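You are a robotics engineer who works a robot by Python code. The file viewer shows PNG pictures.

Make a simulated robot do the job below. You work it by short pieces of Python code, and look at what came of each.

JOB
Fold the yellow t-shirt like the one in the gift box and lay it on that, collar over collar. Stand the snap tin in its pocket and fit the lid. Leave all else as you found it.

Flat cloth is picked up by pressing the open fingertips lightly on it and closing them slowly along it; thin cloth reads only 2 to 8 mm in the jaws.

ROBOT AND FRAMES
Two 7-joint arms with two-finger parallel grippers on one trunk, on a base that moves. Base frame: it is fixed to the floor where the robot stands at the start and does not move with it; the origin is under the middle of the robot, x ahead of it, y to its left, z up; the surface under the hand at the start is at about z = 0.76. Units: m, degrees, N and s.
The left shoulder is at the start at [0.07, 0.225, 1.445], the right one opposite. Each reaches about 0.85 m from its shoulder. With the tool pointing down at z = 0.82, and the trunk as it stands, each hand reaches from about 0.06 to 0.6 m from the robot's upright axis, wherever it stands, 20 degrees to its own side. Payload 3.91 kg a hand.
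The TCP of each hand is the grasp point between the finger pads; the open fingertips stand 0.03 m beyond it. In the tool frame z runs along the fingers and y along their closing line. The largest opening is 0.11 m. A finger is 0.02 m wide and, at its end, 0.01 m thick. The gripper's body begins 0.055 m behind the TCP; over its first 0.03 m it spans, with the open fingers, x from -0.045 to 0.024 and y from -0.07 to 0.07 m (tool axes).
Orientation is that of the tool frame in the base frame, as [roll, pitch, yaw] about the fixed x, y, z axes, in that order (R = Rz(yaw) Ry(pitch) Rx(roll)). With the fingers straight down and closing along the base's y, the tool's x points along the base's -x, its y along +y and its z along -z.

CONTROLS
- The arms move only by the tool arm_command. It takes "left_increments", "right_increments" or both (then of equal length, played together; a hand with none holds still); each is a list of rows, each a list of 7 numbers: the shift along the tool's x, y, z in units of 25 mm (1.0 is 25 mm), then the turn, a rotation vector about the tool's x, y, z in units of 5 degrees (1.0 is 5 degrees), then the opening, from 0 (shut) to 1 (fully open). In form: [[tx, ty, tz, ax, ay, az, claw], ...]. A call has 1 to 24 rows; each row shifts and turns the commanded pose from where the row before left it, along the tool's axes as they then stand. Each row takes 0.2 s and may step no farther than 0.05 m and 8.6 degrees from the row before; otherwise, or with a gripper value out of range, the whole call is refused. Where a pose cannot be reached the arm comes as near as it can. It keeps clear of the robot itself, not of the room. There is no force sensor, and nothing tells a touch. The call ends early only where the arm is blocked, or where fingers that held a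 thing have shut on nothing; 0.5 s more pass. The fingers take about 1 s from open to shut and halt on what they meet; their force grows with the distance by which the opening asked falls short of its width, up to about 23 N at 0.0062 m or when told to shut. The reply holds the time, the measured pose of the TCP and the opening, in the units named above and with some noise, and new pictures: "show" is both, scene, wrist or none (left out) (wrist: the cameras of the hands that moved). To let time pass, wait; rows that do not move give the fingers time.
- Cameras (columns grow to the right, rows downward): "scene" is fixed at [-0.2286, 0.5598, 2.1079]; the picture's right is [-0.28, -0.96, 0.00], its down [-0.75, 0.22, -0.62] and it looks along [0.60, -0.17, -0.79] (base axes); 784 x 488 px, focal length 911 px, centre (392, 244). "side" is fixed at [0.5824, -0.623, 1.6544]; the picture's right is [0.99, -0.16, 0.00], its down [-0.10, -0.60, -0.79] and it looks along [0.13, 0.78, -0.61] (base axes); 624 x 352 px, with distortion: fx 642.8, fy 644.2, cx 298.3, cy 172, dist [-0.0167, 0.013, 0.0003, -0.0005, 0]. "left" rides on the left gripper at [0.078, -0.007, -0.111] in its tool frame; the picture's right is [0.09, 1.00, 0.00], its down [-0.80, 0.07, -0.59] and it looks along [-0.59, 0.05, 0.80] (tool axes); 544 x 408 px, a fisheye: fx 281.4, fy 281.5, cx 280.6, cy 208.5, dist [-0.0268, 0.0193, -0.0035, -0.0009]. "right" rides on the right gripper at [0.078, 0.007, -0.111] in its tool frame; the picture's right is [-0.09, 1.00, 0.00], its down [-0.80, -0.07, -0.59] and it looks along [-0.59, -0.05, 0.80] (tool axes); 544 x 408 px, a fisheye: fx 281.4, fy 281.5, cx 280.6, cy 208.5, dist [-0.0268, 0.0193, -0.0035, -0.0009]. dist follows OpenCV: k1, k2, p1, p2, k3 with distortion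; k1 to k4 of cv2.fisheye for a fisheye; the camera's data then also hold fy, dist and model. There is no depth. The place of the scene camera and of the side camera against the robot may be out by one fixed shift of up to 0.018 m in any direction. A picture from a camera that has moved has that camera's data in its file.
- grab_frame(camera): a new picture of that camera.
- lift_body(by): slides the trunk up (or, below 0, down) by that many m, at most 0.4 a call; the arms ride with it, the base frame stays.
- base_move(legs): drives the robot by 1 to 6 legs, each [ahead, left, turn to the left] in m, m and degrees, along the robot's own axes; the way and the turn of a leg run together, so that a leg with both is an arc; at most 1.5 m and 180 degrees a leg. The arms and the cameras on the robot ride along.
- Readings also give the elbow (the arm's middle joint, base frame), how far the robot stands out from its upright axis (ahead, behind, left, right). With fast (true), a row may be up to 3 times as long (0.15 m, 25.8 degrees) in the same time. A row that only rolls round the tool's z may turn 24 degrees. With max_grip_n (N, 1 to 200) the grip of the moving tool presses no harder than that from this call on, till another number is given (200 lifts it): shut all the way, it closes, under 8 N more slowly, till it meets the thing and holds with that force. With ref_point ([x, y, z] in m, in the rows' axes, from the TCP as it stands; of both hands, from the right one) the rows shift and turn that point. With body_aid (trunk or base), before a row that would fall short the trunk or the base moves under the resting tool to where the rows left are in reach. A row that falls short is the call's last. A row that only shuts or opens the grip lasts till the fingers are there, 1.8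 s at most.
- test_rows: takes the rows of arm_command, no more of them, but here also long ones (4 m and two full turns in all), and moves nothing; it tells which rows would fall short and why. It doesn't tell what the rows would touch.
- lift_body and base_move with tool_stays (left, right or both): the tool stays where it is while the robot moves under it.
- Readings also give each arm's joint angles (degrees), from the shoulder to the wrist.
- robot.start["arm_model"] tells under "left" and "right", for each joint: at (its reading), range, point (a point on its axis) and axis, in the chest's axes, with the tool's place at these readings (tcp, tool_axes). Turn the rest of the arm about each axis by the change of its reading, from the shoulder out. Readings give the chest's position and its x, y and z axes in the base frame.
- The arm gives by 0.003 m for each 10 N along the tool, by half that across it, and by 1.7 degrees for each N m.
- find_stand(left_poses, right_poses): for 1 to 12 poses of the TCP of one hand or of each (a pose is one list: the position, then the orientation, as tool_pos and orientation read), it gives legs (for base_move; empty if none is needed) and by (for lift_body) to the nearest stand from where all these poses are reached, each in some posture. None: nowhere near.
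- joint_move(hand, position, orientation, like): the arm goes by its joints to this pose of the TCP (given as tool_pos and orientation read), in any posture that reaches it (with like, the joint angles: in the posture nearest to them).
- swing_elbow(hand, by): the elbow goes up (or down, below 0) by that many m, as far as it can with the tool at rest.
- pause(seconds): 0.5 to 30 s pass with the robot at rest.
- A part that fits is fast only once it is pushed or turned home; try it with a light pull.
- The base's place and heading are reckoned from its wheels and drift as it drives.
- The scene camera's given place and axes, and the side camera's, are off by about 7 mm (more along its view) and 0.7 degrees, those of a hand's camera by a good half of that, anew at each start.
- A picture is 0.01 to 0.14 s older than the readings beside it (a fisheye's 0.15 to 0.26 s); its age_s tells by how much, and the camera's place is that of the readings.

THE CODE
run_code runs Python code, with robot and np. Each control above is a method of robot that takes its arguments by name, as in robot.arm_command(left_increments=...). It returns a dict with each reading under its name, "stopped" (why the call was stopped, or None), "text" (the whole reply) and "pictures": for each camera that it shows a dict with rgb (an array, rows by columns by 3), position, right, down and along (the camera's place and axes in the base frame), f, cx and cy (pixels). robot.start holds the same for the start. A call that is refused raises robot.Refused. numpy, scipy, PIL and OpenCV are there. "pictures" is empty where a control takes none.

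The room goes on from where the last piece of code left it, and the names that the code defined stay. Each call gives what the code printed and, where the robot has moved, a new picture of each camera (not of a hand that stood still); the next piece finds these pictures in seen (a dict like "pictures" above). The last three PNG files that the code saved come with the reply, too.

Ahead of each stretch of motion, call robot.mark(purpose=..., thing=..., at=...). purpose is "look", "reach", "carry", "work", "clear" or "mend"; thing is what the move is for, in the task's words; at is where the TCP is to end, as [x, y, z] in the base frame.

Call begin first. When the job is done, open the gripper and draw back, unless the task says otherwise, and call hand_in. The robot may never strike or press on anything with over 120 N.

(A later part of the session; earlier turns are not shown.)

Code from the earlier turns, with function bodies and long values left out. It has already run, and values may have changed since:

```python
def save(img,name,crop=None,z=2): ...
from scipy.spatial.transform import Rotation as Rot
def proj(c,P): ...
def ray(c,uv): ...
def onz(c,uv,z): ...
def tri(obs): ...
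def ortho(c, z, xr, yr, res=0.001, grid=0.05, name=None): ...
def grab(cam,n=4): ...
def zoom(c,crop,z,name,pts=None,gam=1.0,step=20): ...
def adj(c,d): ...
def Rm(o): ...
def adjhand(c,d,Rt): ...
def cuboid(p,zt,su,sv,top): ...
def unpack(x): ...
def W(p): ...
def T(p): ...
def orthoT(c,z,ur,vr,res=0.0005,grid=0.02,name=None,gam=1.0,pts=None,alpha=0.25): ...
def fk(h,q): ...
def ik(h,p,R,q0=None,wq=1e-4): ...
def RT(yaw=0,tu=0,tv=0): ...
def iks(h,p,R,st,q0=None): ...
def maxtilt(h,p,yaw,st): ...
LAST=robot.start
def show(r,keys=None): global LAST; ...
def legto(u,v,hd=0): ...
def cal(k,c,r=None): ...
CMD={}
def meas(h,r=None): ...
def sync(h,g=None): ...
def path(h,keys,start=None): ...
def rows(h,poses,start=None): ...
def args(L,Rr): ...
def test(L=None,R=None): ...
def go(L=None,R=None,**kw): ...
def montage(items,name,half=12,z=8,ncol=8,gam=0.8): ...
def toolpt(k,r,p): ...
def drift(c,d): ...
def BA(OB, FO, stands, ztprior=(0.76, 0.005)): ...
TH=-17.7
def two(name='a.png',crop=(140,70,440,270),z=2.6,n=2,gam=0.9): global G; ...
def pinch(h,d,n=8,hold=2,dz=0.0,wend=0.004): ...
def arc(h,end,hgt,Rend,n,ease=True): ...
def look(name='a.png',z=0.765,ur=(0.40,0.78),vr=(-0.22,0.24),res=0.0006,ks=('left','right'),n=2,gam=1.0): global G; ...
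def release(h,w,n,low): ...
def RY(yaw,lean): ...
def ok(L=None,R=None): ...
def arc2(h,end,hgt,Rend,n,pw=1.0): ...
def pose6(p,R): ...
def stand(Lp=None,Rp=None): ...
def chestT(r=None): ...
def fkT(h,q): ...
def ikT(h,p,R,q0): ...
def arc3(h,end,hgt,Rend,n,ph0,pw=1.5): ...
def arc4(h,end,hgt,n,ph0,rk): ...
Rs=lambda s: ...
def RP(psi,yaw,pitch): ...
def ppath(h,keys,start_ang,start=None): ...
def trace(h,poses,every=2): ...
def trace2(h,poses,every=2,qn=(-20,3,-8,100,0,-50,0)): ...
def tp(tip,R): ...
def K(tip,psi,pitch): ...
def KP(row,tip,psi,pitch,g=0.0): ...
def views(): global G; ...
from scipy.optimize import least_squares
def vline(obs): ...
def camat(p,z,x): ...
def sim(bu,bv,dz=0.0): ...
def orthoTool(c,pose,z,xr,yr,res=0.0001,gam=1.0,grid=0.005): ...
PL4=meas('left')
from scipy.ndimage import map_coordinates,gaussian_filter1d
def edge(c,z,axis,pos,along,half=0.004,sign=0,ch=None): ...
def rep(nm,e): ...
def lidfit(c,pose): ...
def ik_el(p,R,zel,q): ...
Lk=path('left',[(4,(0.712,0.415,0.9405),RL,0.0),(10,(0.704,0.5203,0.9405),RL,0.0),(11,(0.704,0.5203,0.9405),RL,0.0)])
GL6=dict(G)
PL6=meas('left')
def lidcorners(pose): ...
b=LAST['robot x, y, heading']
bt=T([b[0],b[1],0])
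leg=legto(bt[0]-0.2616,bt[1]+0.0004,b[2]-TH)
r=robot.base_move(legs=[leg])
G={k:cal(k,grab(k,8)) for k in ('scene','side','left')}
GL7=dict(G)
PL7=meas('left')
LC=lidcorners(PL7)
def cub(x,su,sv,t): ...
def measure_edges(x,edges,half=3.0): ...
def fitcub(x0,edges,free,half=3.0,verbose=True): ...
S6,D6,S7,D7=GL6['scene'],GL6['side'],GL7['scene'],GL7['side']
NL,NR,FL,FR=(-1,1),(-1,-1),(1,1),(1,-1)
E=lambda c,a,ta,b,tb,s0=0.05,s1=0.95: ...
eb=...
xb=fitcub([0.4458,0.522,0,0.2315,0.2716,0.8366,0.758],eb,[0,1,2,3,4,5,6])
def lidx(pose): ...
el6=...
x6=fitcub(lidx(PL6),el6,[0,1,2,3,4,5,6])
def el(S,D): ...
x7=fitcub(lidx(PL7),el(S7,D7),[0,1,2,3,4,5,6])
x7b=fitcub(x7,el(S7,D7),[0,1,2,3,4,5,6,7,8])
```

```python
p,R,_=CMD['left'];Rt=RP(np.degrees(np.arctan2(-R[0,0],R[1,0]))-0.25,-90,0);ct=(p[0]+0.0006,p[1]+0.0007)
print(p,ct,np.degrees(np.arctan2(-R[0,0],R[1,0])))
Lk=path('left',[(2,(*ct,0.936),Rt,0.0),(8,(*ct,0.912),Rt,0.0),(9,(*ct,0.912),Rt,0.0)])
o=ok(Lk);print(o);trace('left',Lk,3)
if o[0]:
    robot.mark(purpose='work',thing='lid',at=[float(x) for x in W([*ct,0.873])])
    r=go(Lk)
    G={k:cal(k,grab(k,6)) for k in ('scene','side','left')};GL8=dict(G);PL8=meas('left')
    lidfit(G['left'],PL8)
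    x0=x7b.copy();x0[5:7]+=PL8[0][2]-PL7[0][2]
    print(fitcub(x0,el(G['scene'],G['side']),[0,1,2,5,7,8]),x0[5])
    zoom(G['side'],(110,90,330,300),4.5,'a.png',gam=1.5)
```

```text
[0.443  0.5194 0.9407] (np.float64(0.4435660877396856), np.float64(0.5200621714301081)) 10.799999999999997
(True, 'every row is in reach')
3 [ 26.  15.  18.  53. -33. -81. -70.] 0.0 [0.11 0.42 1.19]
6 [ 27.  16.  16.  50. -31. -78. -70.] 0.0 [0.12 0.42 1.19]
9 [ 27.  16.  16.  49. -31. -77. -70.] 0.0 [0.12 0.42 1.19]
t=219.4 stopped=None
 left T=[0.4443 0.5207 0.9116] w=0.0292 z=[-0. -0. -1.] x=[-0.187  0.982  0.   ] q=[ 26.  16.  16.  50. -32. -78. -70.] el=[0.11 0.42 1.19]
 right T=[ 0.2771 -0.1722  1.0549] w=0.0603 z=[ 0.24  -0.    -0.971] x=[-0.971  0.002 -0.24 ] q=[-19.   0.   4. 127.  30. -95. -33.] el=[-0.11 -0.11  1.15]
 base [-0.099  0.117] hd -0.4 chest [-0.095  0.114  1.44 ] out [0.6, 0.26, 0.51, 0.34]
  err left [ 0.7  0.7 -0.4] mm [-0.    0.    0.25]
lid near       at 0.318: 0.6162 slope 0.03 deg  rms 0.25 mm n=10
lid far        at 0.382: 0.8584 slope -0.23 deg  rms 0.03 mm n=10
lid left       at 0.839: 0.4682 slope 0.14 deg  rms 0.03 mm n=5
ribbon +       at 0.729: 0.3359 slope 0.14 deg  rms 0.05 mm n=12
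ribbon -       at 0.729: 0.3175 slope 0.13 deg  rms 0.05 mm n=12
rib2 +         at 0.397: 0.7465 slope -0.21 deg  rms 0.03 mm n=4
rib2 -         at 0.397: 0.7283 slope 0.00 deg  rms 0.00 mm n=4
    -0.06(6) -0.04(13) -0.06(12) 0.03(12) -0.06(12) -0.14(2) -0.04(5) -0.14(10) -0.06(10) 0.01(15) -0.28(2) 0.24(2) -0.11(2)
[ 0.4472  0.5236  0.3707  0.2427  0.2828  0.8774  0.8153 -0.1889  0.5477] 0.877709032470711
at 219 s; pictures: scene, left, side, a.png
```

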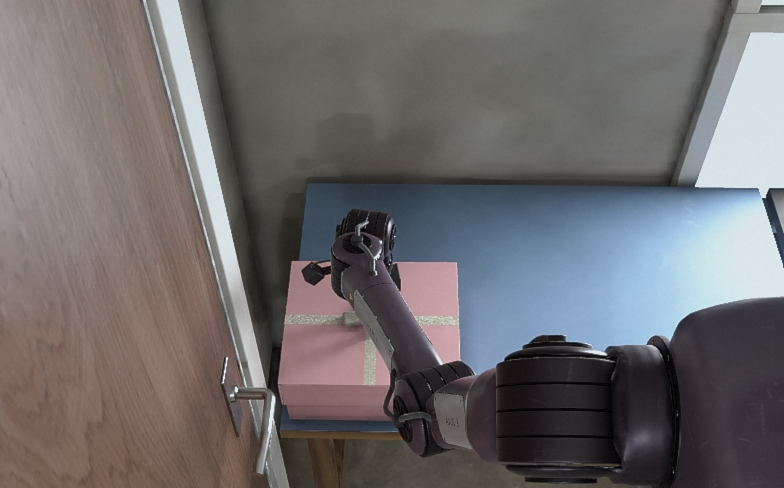

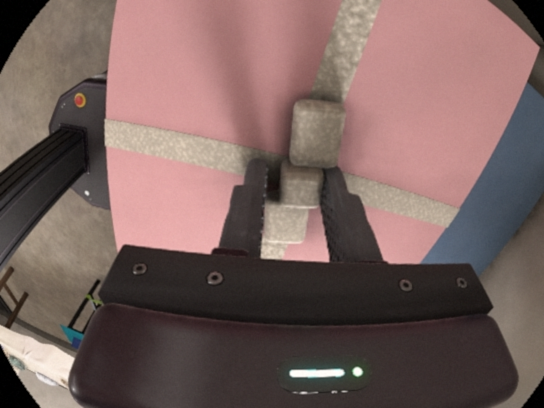

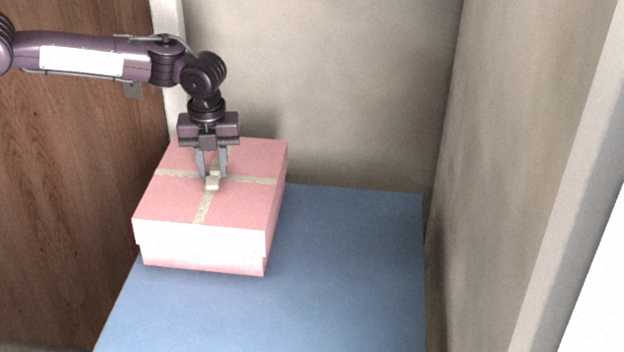

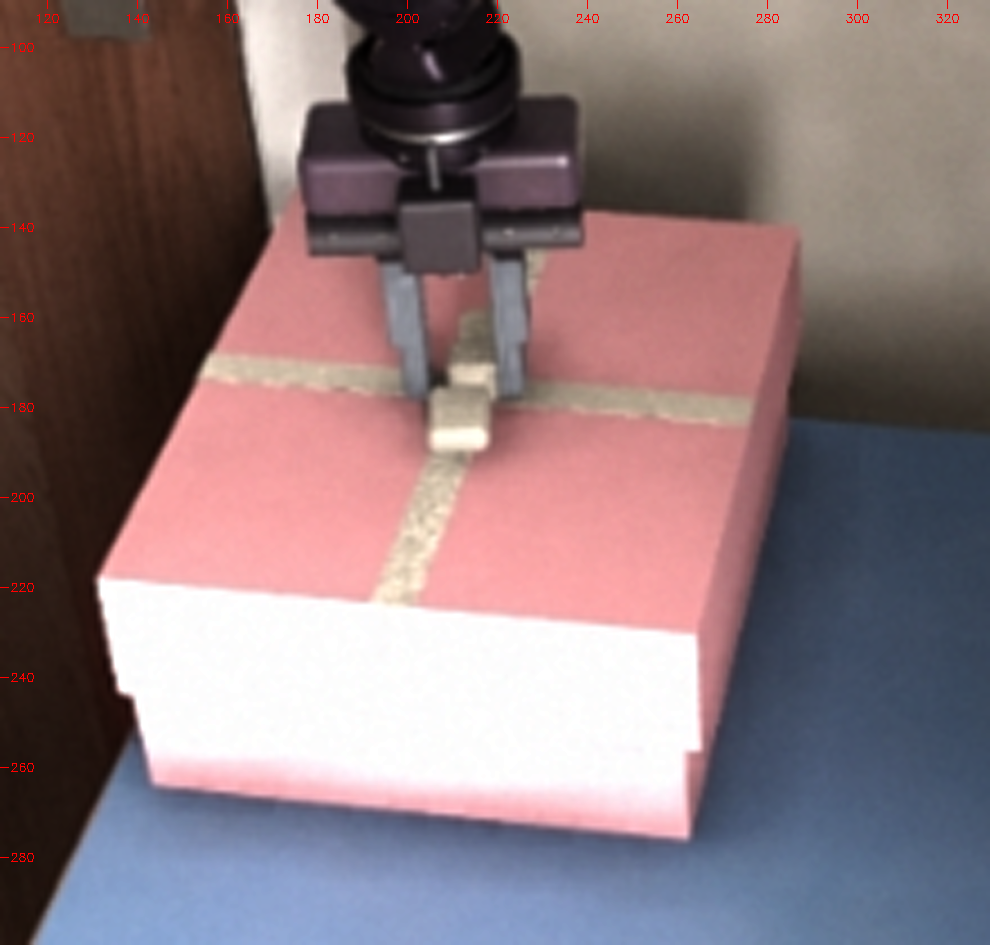

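```python
ct=(ct[0]-0.0012,ct[1]-0.0005);Rt=RP(10.4,-90,0)
Lk=path('left',[(4,(*ct,0.888),Rt,0.0),(9,(*ct,0.870),Rt,0.0),(11,(*ct,0.870),Rt,0.0)])
o=ok(Lk);print(o)
def lidcheck():
    global G
    G={k:cal(k,grab(k,6)) for k in ('scene','side','left')};ps=meas('left')
    lidfit(G['left'],ps)
    x0=x7b.copy();x0[:2]=xb[:2];x0[5:7]+=ps[0][2]-PL7[0][2]
    print(fitcub(x0,el(G['scene'],G['side']),[0,1,2,5,7,8]),x0[5])
    zoom(G['side'],(110,110,330,300),4.5,'a.png',gam=1.5)
    zoom(G['scene'],(260,240,490,450),4.2,'b.png')
if o[0]:
    r=go(Lk);lidcheck()
```

```text
(True, 'every row is in reach')
t=221.7 stopped=None
 left T=[0.4436 0.5198 0.8731] w=0.0292 z=[ 0.002  0.    -1.   ] x=[-0.179  0.984  0.   ] q=[ 29.  17.  11.  40. -27. -69. -72.] el=[0.13 0.43 1.2 ]
 right T=[ 0.2768 -0.1726  1.0547] w=0.0603 z=[ 0.24  -0.    -0.971] x=[-0.971  0.002 -0.24 ] q=[-19.   0.   4. 127.  30. -95. -33.] el=[-0.11 -0.11  1.15]
 base [-0.099  0.117] hd -0.4 chest [-0.096  0.113  1.44 ] out [0.6, 0.26, 0.51, 0.34]
  err left [1.2 0.2 3.1] mm [ 0.02 -0.1  -0.1 ]
lid near       at 0.318: 0.6162 slope -0.01 deg  rms 0.29 mm n=10
lid far        at 0.382: 0.8589 slope -0.12 deg  rms 0.05 mm n=10
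lid left       at 0.839: 0.4682 slope 0.64 deg  rms 0.05 mm n=5
ribbon +       at 0.729: 0.3356 slope 0.10 deg  rms 0.05 mm n=12
ribbon -       at 0.729: 0.3172 slope 0.09 deg  rms 0.04 mm n=12
rib2 +         at 0.397: 0.7466 slope -0.07 deg  rms 0.04 mm n=4
rib2 -         at 0.397: 0.7284 slope 0.00 deg  rms 0.00 mm n=4
    -0.14(5) -0.06(13) -0.13(9) 0.01(11) 0.02(10) -0.13(2) 0.04(5) -0.03(10) -0.01(10) 0.06(14) -0.23(2) 0.26(2) -0.15(1)
[ 0.4467  0.5227 -0.1433  0.2427  0.2828  0.8389  0.7768 -0.1048  0.3176] 0.839209032470711
at 222 s; pictures: scene, left, side, a.png, b.png
```

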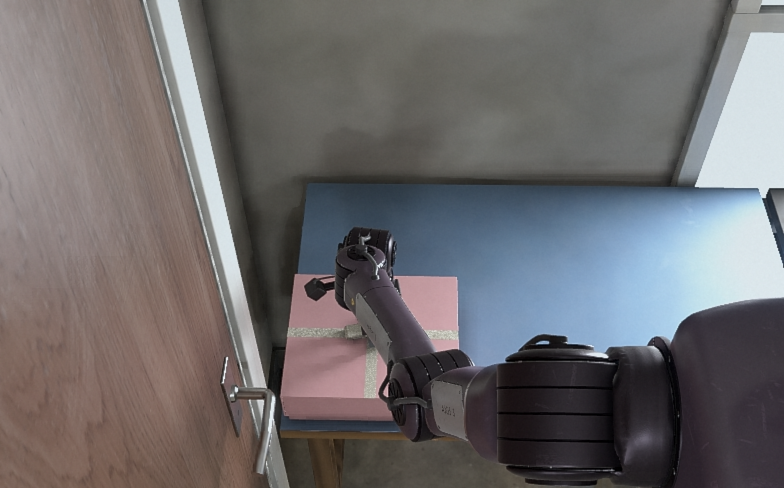

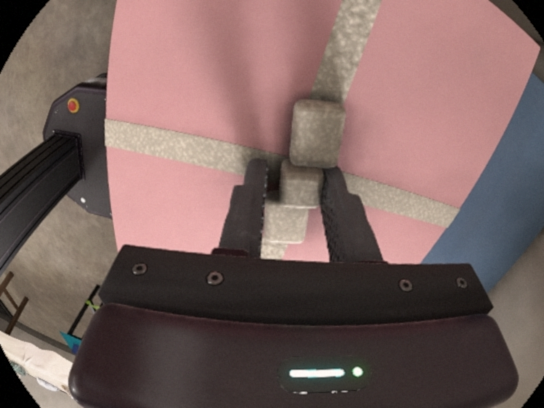

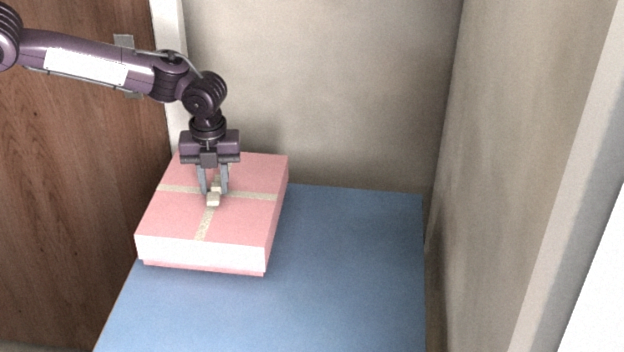

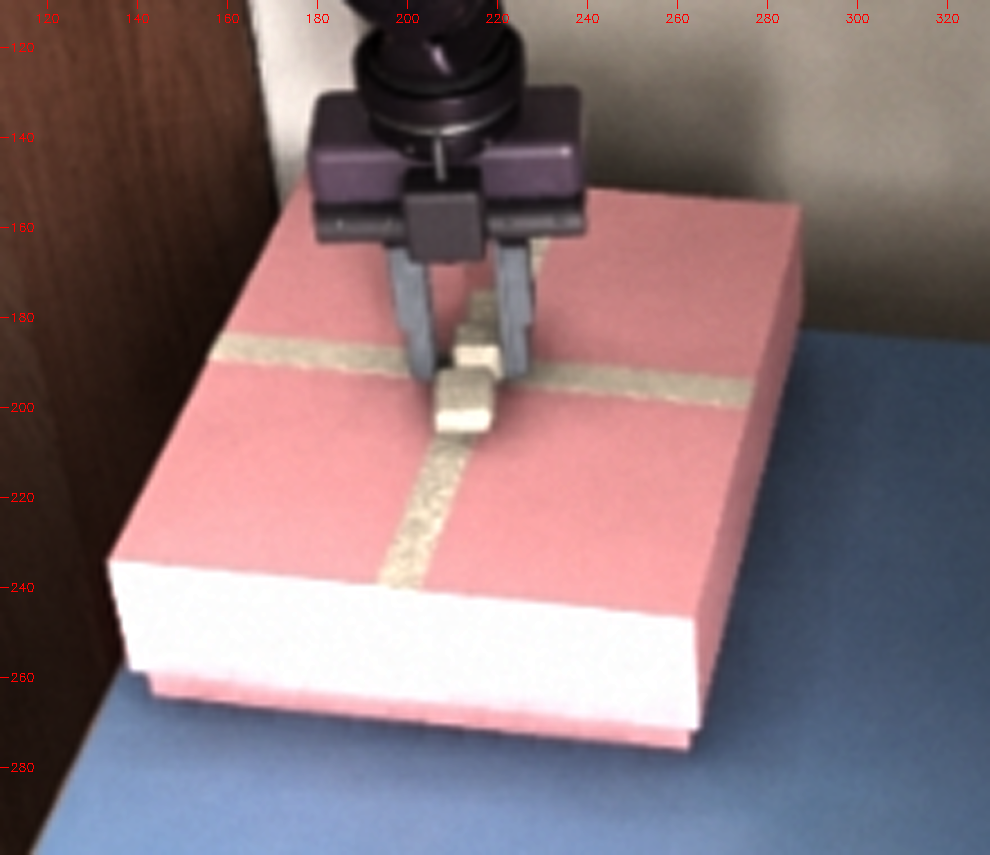

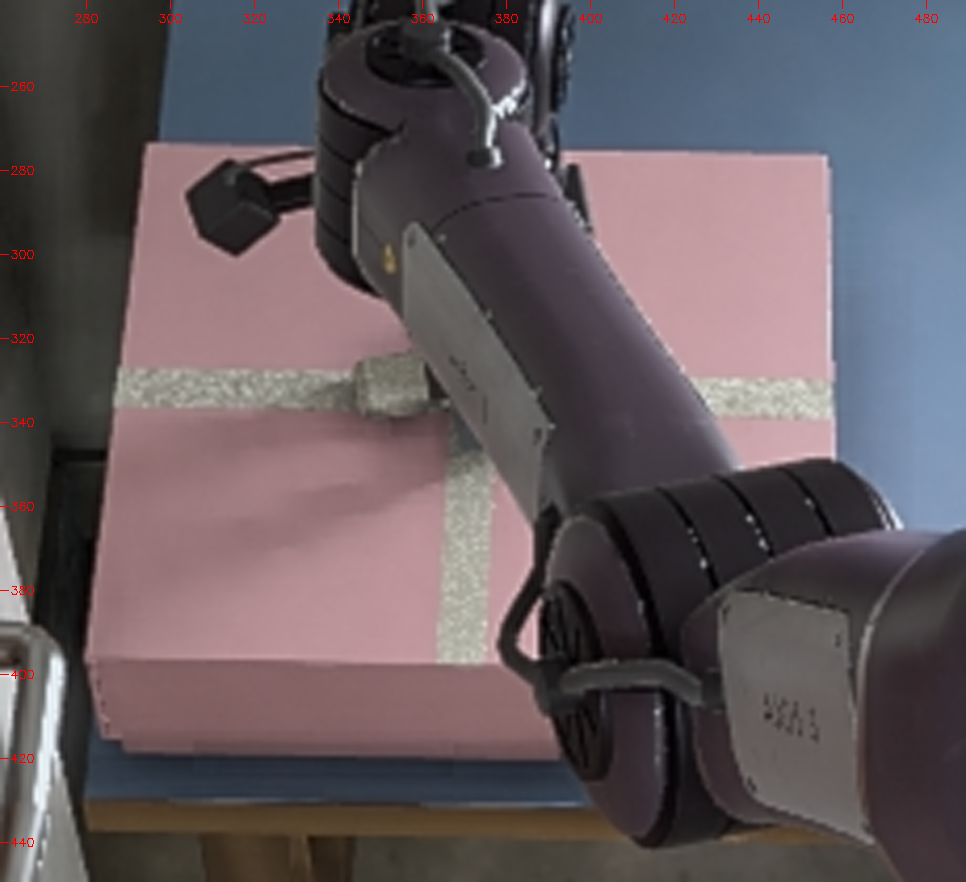

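```python
Lk=path('left',[(3,(*ct,0.8645),Rt,0.0),(5,(*ct,0.8645),Rt,0.0)])
r=go(Lk);lidcheck();GLP=dict(G)
```

```text
t=222.8 stopped=None
 left T=[0.4437 0.5197 0.8726] w=0.0292 z=[ 0.    -0.002 -1.   ] x=[-0.179  0.984 -0.002] q=[ 30.  17.  11.  38. -27. -68. -73.] el=[0.13 0.43 1.2 ]
 right T=[ 0.276  -0.1735  1.0546] w=0.0603 z=[ 0.242  0.001 -0.97 ] x=[-0.97   0.002 -0.242] q=[-19.   0.   4. 126.  30. -95. -33.] el=[-0.11 -0.11  1.15]
 base [-0.099  0.117] hd -0.4 chest [-0.098  0.112  1.44 ] out [0.6, 0.26, 0.51, 0.34]
  err left [1.3 0.1 8.1] mm [-0.1  -0.02 -0.1 ]
lid near       at 0.318: 0.6163 slope -0.09 deg  rms 0.27 mm n=10
lid far        at 0.382: 0.8592 slope -0.04 deg  rms 0.02 mm n=10
lid left       at 0.839: 0.4685 slope 0.57 deg  rms 0.03 mm n=5
ribbon +       at 0.729: 0.3356 slope 0.07 deg  rms 0.05 mm n=12
ribbon -       at 0.729: 0.3171 slope 0.05 deg  rms 0.04 mm n=12
rib2 +         at 0.397: 0.7467 slope 0.00 deg  rms 0.00 mm n=4
rib2 -         at 0.397: 0.7284 slope 0.00 deg  rms 0.00 mm n=4
    -0.22(5) -0.12(13) -0.04(9) 0.00(11) 0.08(10) -0.11(2) 0.02(5) -0.06(10) 0.02(10) 0.09(14) -0.26(2) 0.26(2) -0.25(1)
[ 0.4468  0.5227 -0.1621  0.2427  0.2828  0.8384  0.7763 -0.0941  0.2993] 0.838709032470711
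at 223 s; pictures: scene, side, a.png, b.png
```

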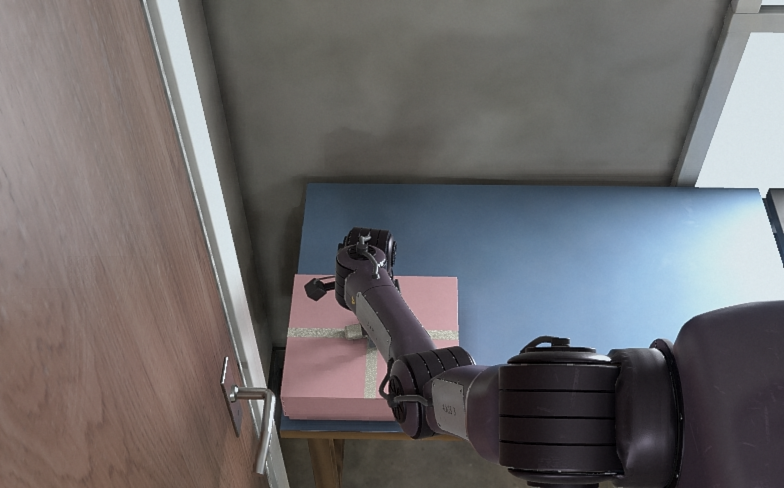

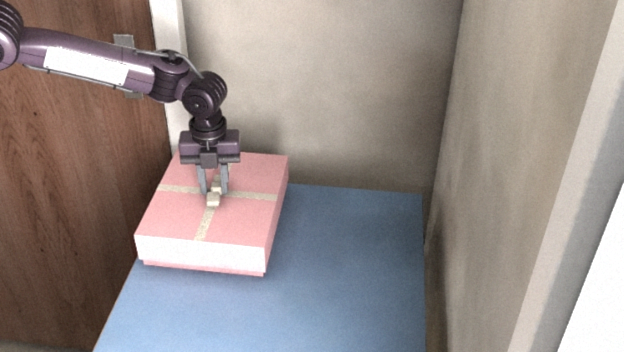

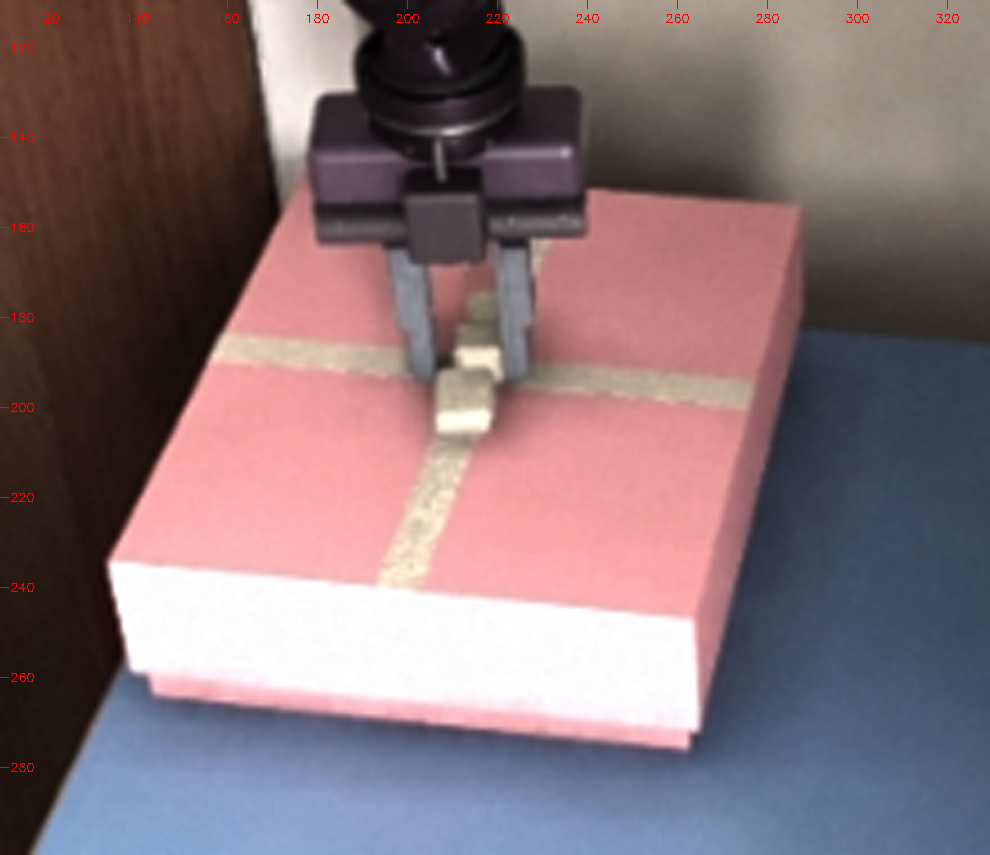

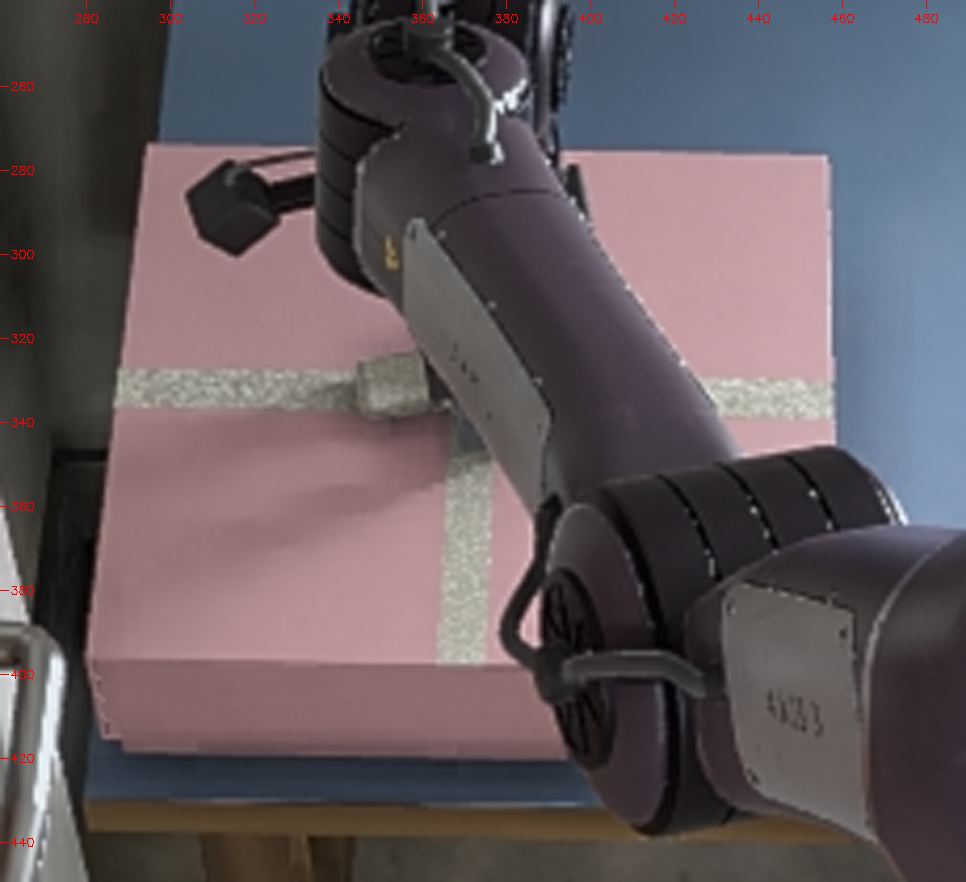

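```python
Lk=path('left',[(4,(*ct,0.8775),Rt,0.0),(6,(*ct,0.8775),Rt,0.0)])
r=go(Lk);lidcheck()
def boxbot(Gx):
    S,D=Gx['scene'],Gx['side']
    return fitcub(xb,[E(S,NL,0,NR,0,0.05,0.55),E(D,NR,0,FR,0)],[1,6],half=2.0,verbose=False)[[1,6]],fitcub(xb,[E(S,NL,0,NR,0,0.05,0.55)],[6],half=2.0,verbose=False)[6],fitcub(xb,[E(D,NR,0,FR,0)],[6],half=2.5,verbose=False)[6]
print(boxbot(GL6),boxbot(GLP),boxbot(G))
```

```text
t=224.1 stopped=None
 left T=[0.4435 0.5193 0.877 ] w=0.0292 z=[-0.002 -0.    -1.   ] x=[-0.179  0.984 -0.   ] q=[ 28.  17.  12.  41. -28. -70. -71.] el=[0.12 0.43 1.2 ]
 right T=[ 0.277  -0.1723  1.055 ] w=0.0603 z=[ 0.24  -0.    -0.971] x=[-0.971  0.002 -0.24 ] q=[-19.   0.   4. 127.  30. -95. -33.] el=[-0.11 -0.11  1.15]
 base [-0.099  0.117] hd -0.4 chest [-0.095  0.114  1.44 ] out [0.6, 0.26, 0.51, 0.34]
  err left [ 1.1 -0.2 -0.5] mm [-0.02  0.1  -0.1 ]
lid near       at 0.318: 0.6164 slope -0.08 deg  rms 0.27 mm n=10
lid far        at 0.382: 0.8594 slope -0.04 deg  rms 0.05 mm n=10
lid left       at 0.839: 0.4686 slope 0.57 deg  rms 0.04 mm n=5
ribbon +       at 0.729: 0.3357 slope 0.06 deg  rms 0.05 mm n=12
ribbon -       at 0.729: 0.3172 slope 0.01 deg  rms 0.05 mm n=12
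rib2 +         at 0.397: 0.7467 slope -0.21 deg  rms 0.03 mm n=4
rib2 -         at 0.397: 0.7285 slope 0.07 deg  rms 0.04 mm n=4
    -0.10(5) -0.05(13) -0.05(9) 0.04(12) -0.01(12) -0.16(2) 0.07(5) -0.10(10) -0.00(10) 0.02(14) -0.25(2) 0.27(2) 0.01(1)
[ 0.4464  0.5223 -0.0927  0.2427  0.2828  0.8428  0.7807 -0.1117  0.3911] 0.843109032470711
(array([0.522 , 0.7567]), np.float64(0.7566876808064223), np.float64(0.7555113567741305)) (array([0.5222, 0.7564]), np.float64(0.7564692336412584), np.float64(0.7555044166295658)) (array([0.5219, 0.7567]), np.float64(0.756657930357554), np.float64(0.7554602018459119))
at 224 s; pictures: scene, left, side, a.png, b.png
```

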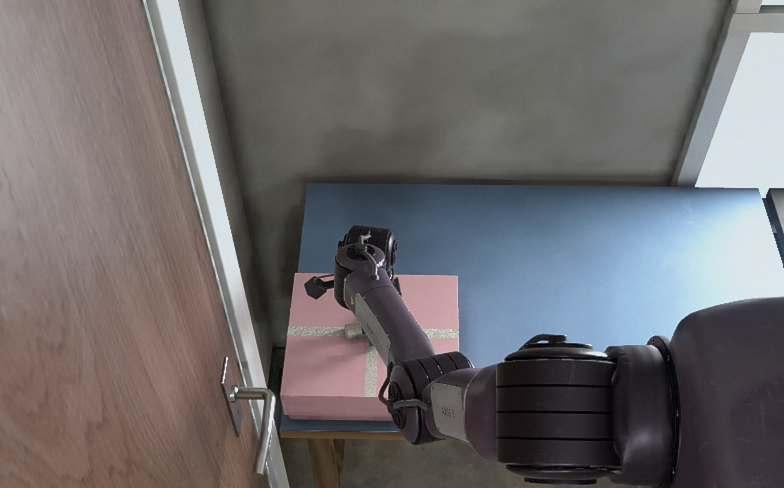

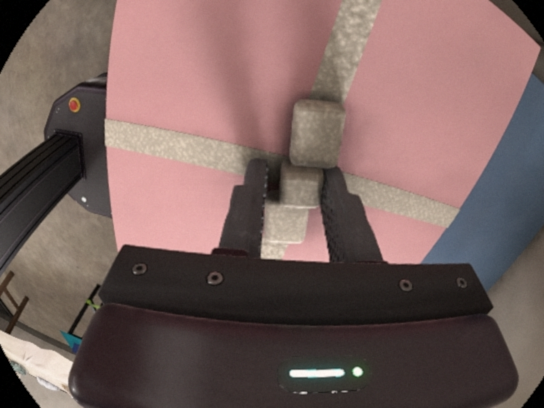

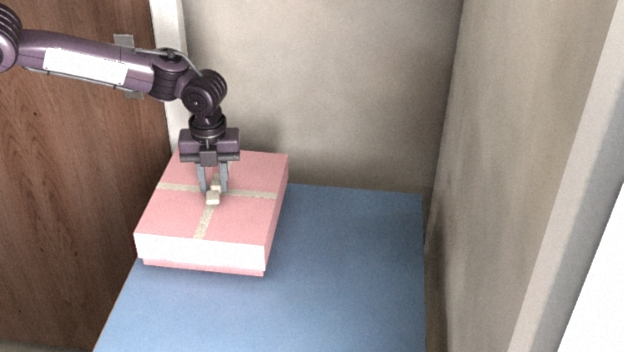

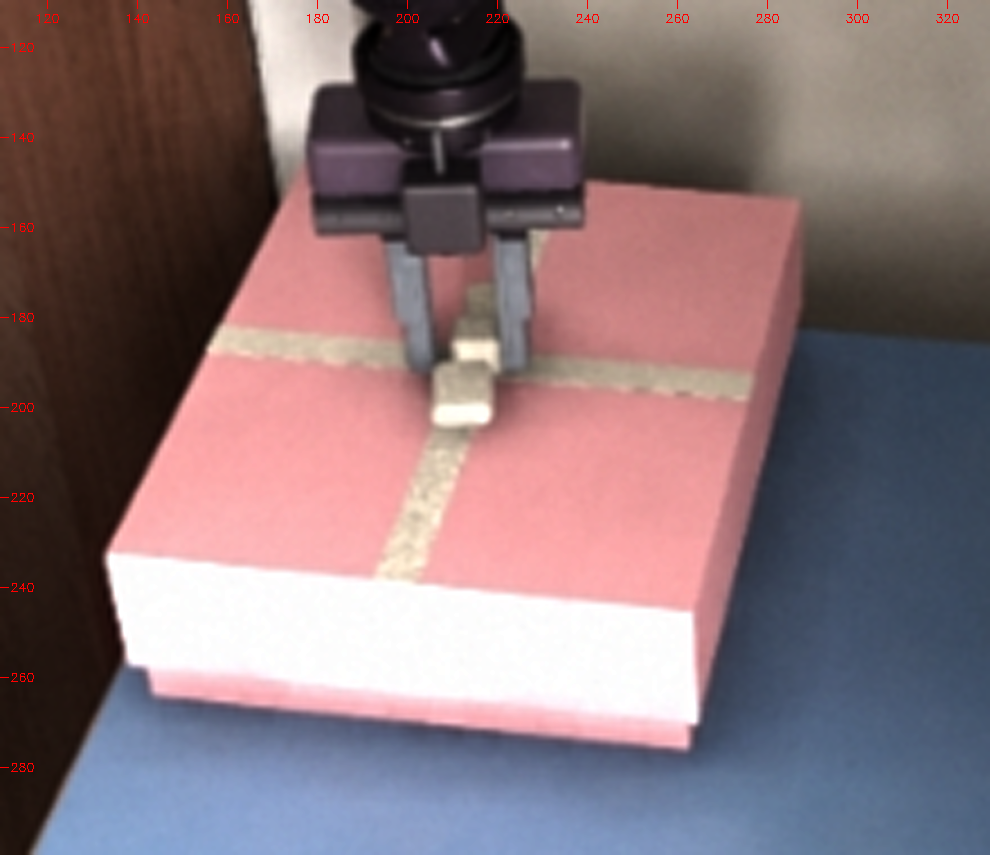

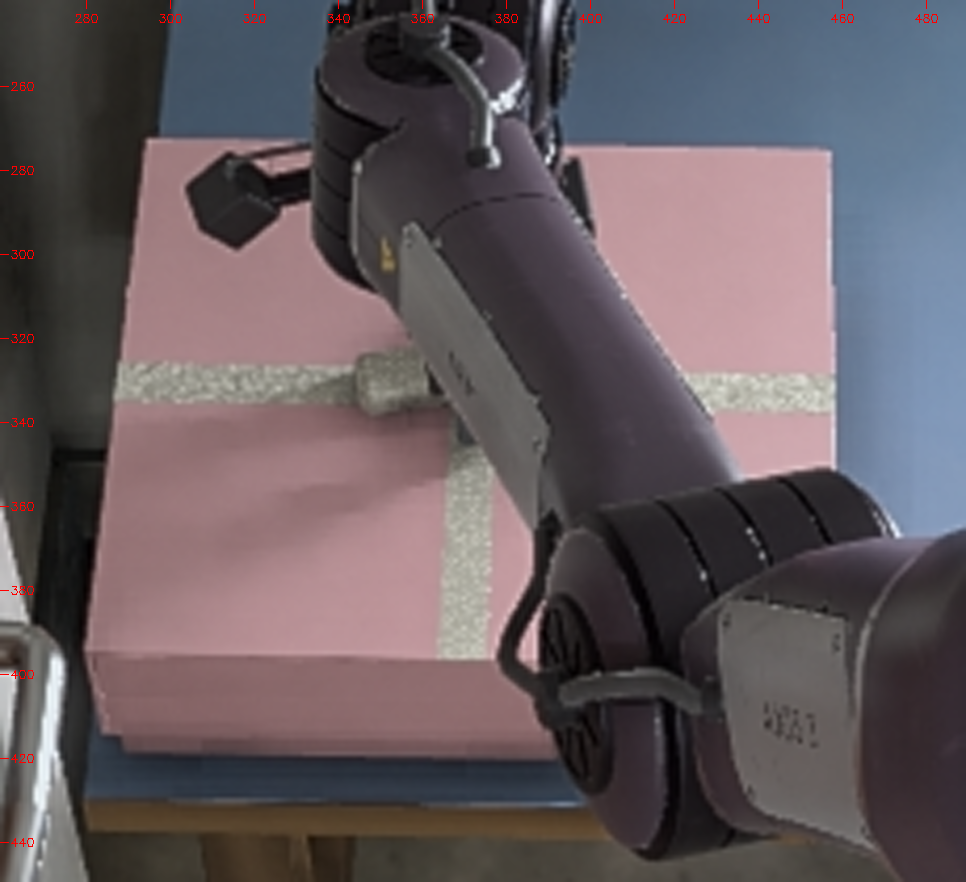

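```python
ct2=(ct[0]-0.0005,ct[1]+0.0004)
Lk=path('left',[(2,(*ct2,0.8725),Rt,0.0),(5,(*ct2,0.863),Rt,0.0),(7,(*ct2,0.863),Rt,0.0),(10,(*ct2,0.8722),Rt,0.0)])
robot.mark(purpose='work',thing='lid',at=[float(x) for x in W([*ct2,0.8725])])
r=go(Lk)
pe=Lk[-1][0]
Lo=[(pe,Rt,0.04),(pe,Rt,0.055),(pe,Rt,0.06)]
Lr=ppath('left',[(4,(pe[0]-0.002,pe[1],0.912),(10.4,-90,3),0.075),(9,(0.415,0.490,0.965),(10.4,-90,16),0.09),(14,(0.360,0.420,0.995),(10.4,-90,26),0.09)],(10.4,-90,0),start=Lo[-1])
print(ok(Lo+Lr));trace('left',Lo+Lr,2)
```

```text
t=226.5 stopped=None
 left T=[0.4432 0.5199 0.8732] w=0.0292 z=[ 0.    -0.002 -1.   ] x=[-0.179  0.984 -0.002] q=[ 28.  17.  11.  40. -28. -69. -72.] el=[0.13 0.43 1.2 ]
 right T=[ 0.2773 -0.1722  1.055 ] w=0.0603 z=[ 0.24  -0.    -0.971] x=[-0.971  0.002 -0.24 ] q=[-19.   0.   4. 127.  30. -95. -33.] el=[-0.11 -0.11  1.15]
 base [-0.099  0.117] hd -0.4 chest [-0.095  0.114  1.44 ] out [0.6, 0.26, 0.51, 0.34]
  err left [ 1.4 -0.1  1. ] mm [-0.1  -0.02 -0.1 ]
(True, 'every row is in reach')
2 [ 29.  18.  11.  38. -27. -68. -72.] 0.0 [0.13 0.43 1.2 ]
4 [ 28.  17.  11.  41. -28. -69. -71.] 0.0 [0.12 0.43 1.2 ]
6 [ 24.  16.  15.  50. -31. -73. -69.] 0.0 [0.11 0.43 1.19]
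8 [ 20.  15.  18.  60. -34. -76. -67.] 0.0 [0.09 0.42 1.18]
10 [ 14.  12.  21.  72. -36. -76. -65.] 0.0 [0.06 0.41 1.16]
12 [  7.   9.  21.  84. -37. -75. -63.] 0.0 [0.03 0.39 1.15]
14 [ -1.   7.  19.  96. -36. -74. -61.] 0.0 [-0.01  0.38  1.14]
16 [-10.   8.  13. 106. -31. -71. -57.] 0.0 [-0.06  0.38  1.14]
17 [-13.  10.  11. 108. -28. -69. -57.] 0.0 [-0.07  0.39  1.15]
at 226 s; pictures: scene, left, side
```

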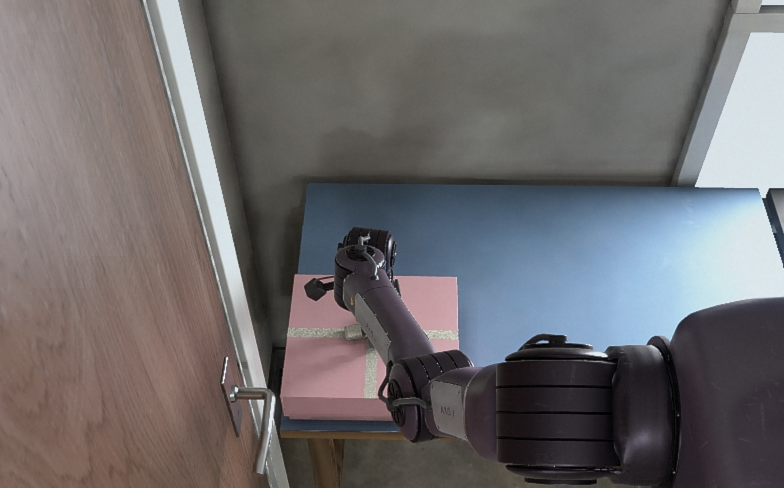

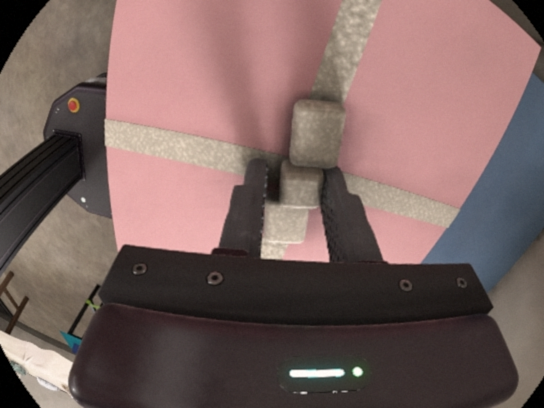

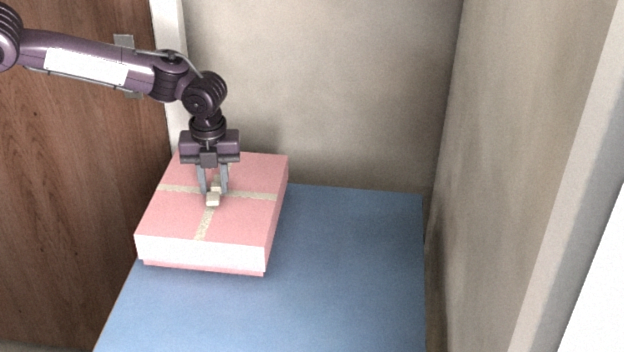

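```python
robot.mark(purpose='clear',thing='lid',at=[float(x) for x in W(Lr[-1][0])])
r=go([(pe,Rt,0.06)])
if LAST['left_grip_width']>0.048:
    r=go(Lr)
    G={k:cal(k,grab(k,8)) for k in ('scene','side','left')};GF=dict(G)
    x0=x7b.copy();x0[:3]=xb[:3];x0[5:7]=[0.8389,0.7768]
    S,D=G['scene'],G['side']
    ee=[E(S,FL,1,FR,1,0.03,0.4),E(S,NL,1,FL,1),E(S,NL,1,NR,1,0.05,0.5),E(S,NL,1,NL,0,.15,.85),E(D,NL,1,FL,1,0.4,0.97),E(D,NR,1,NL,1,0.05,0.92),E(D,FR,1,FL,1),E(D,NR,1,FR,1),E(D,NR,1,NR,0,.15,.85),E(D,FR,1,FR,0,.15,.85)]
    print('lid',fitcub(x0,ee,[0,1,2,5,7,8]));print('box',xb,boxbot(G))
    zoom(G['side'],(90,90,330,300),4.2,'a.png',gam=1.5)
    zoom(G['scene'],(200,240,490,470),3.6,'b.png')
```

```text
t=227.5 stopped=None
 left T=[0.4424 0.5202 0.8722] w=0.0603 z=[-0.001 -0.002 -1.   ] x=[-0.179  0.984 -0.002] q=[ 29.  17.  11.  40. -28. -69. -72.] el=[0.13 0.43 1.2 ]
 right T=[ 0.2769 -0.1724  1.0551] w=0.0603 z=[ 0.242 -0.    -0.97 ] x=[-0.97   0.002 -0.242] q=[-19.   0.   4. 127.  30. -95. -33.] el=[-0.11 -0.11  1.15]
 base [-0.099  0.117] hd -0.4 chest [-0.095  0.114  1.44 ] out [0.6, 0.26, 0.51, 0.34]
  err left [ 0.5  0.3 -0. ] mm [-0.12  0.08 -0.1 ]
t=231.2 stopped=None
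 left T=[0.3602 0.4199 0.9957] w=0.0902 z=[ 0.431  0.079 -0.899] x=[-0.184  0.983 -0.002] q=[-13.  10.  11. 109. -28. -69. -56.] el=[-0.08  0.39  1.15]
 right T=[ 0.2768 -0.1728  1.0548] w=0.0603 z=[ 0.242 -0.    -0.97 ] x=[-0.97   0.002 -0.242] q=[-19.   0.   4. 127.  30. -95. -33.] el=[-0.11 -0.11  1.15]
 base [-0.099  0.117] hd -0.4 chest [-0.097  0.113  1.44 ] out [0.52, 0.26, 0.4, 0.34]
  err left [ 0.2 -0.1  0.7] mm [-0.1  -0.02  0.2 ]
    -0.04(7) -0.09(13) 0.06(10) -0.18(2) 0.05(7) -0.08(10) 0.04(10) 0.05(14) -0.29(2) 0.23(2)
lid [ 0.4457  0.5227 -0.0554  0.2427  0.2828  0.8392  0.7768 -0.0662  0.343 ]
box [0.4458 0.523  0.0693 0.2306 0.2701 0.8357 0.756 ] (array([0.5219, 0.7568]), np.float64(0.7568458815758022), np.float64(0.7555638750422805))
at 231 s; pictures: scene, left, side, a.png, b.png
```

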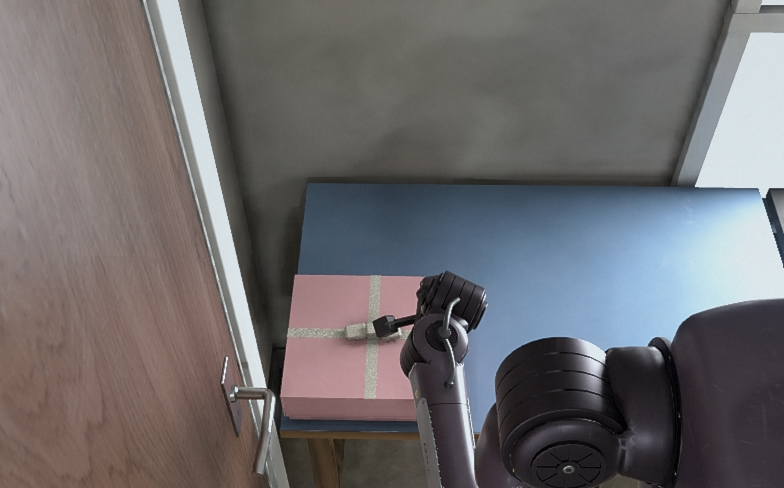

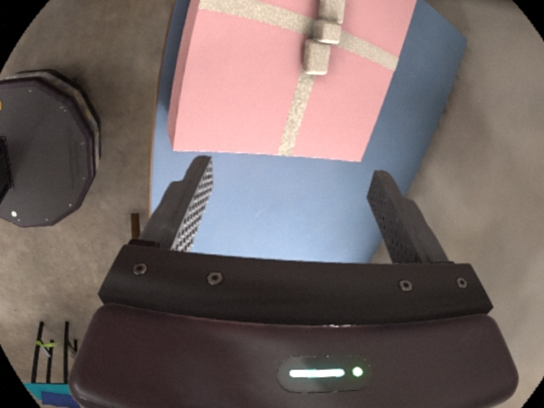

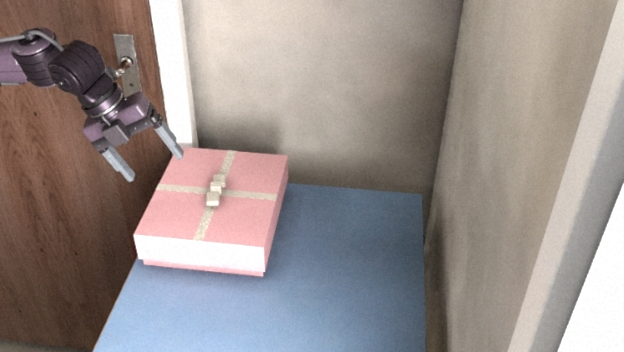

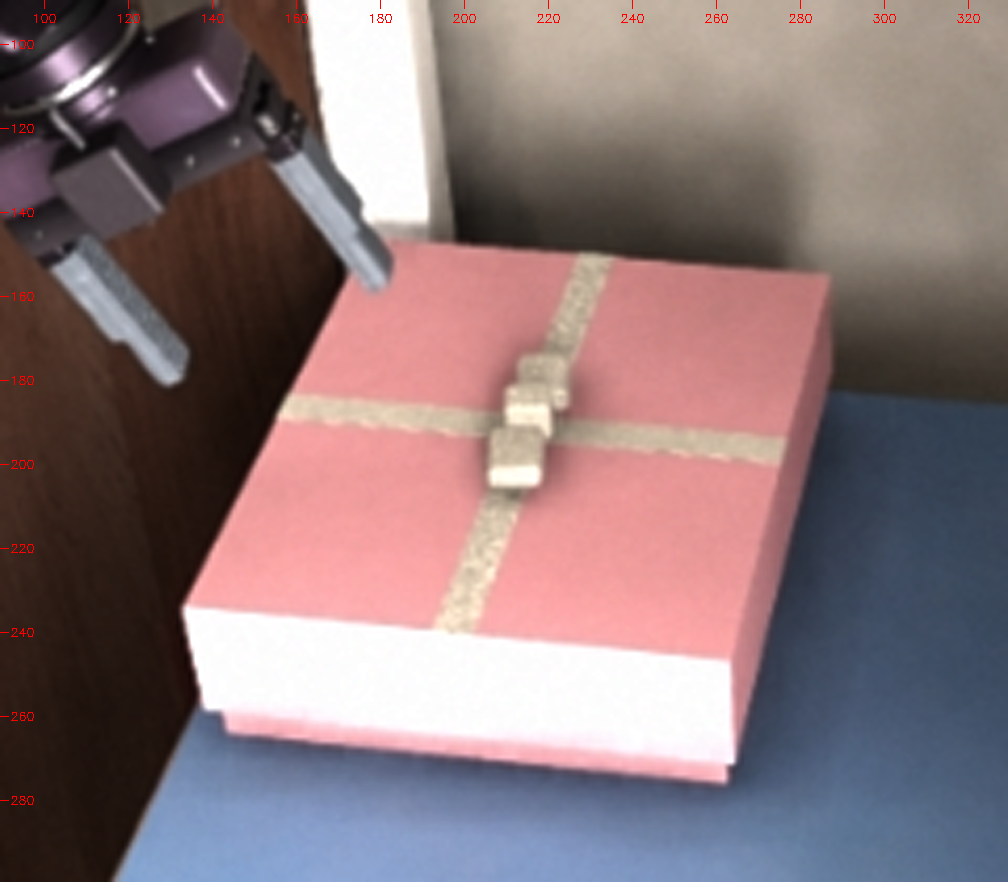

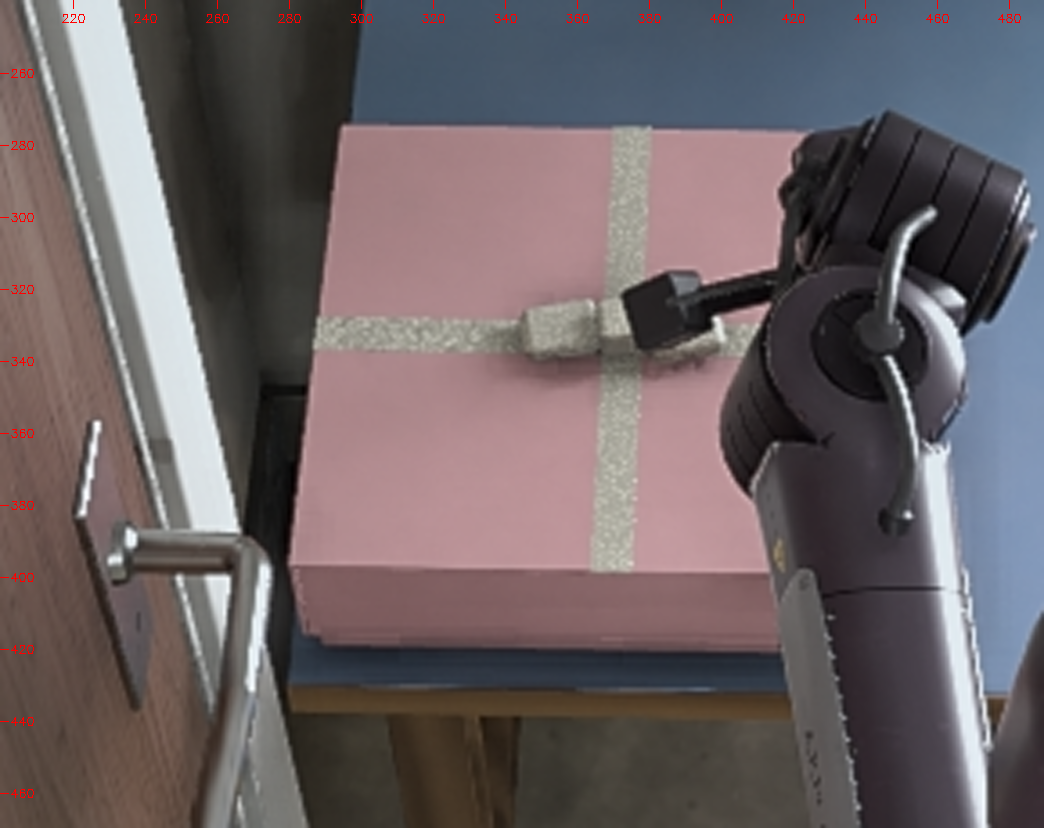

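Request:
hand_in()

```text
Handed in.
```

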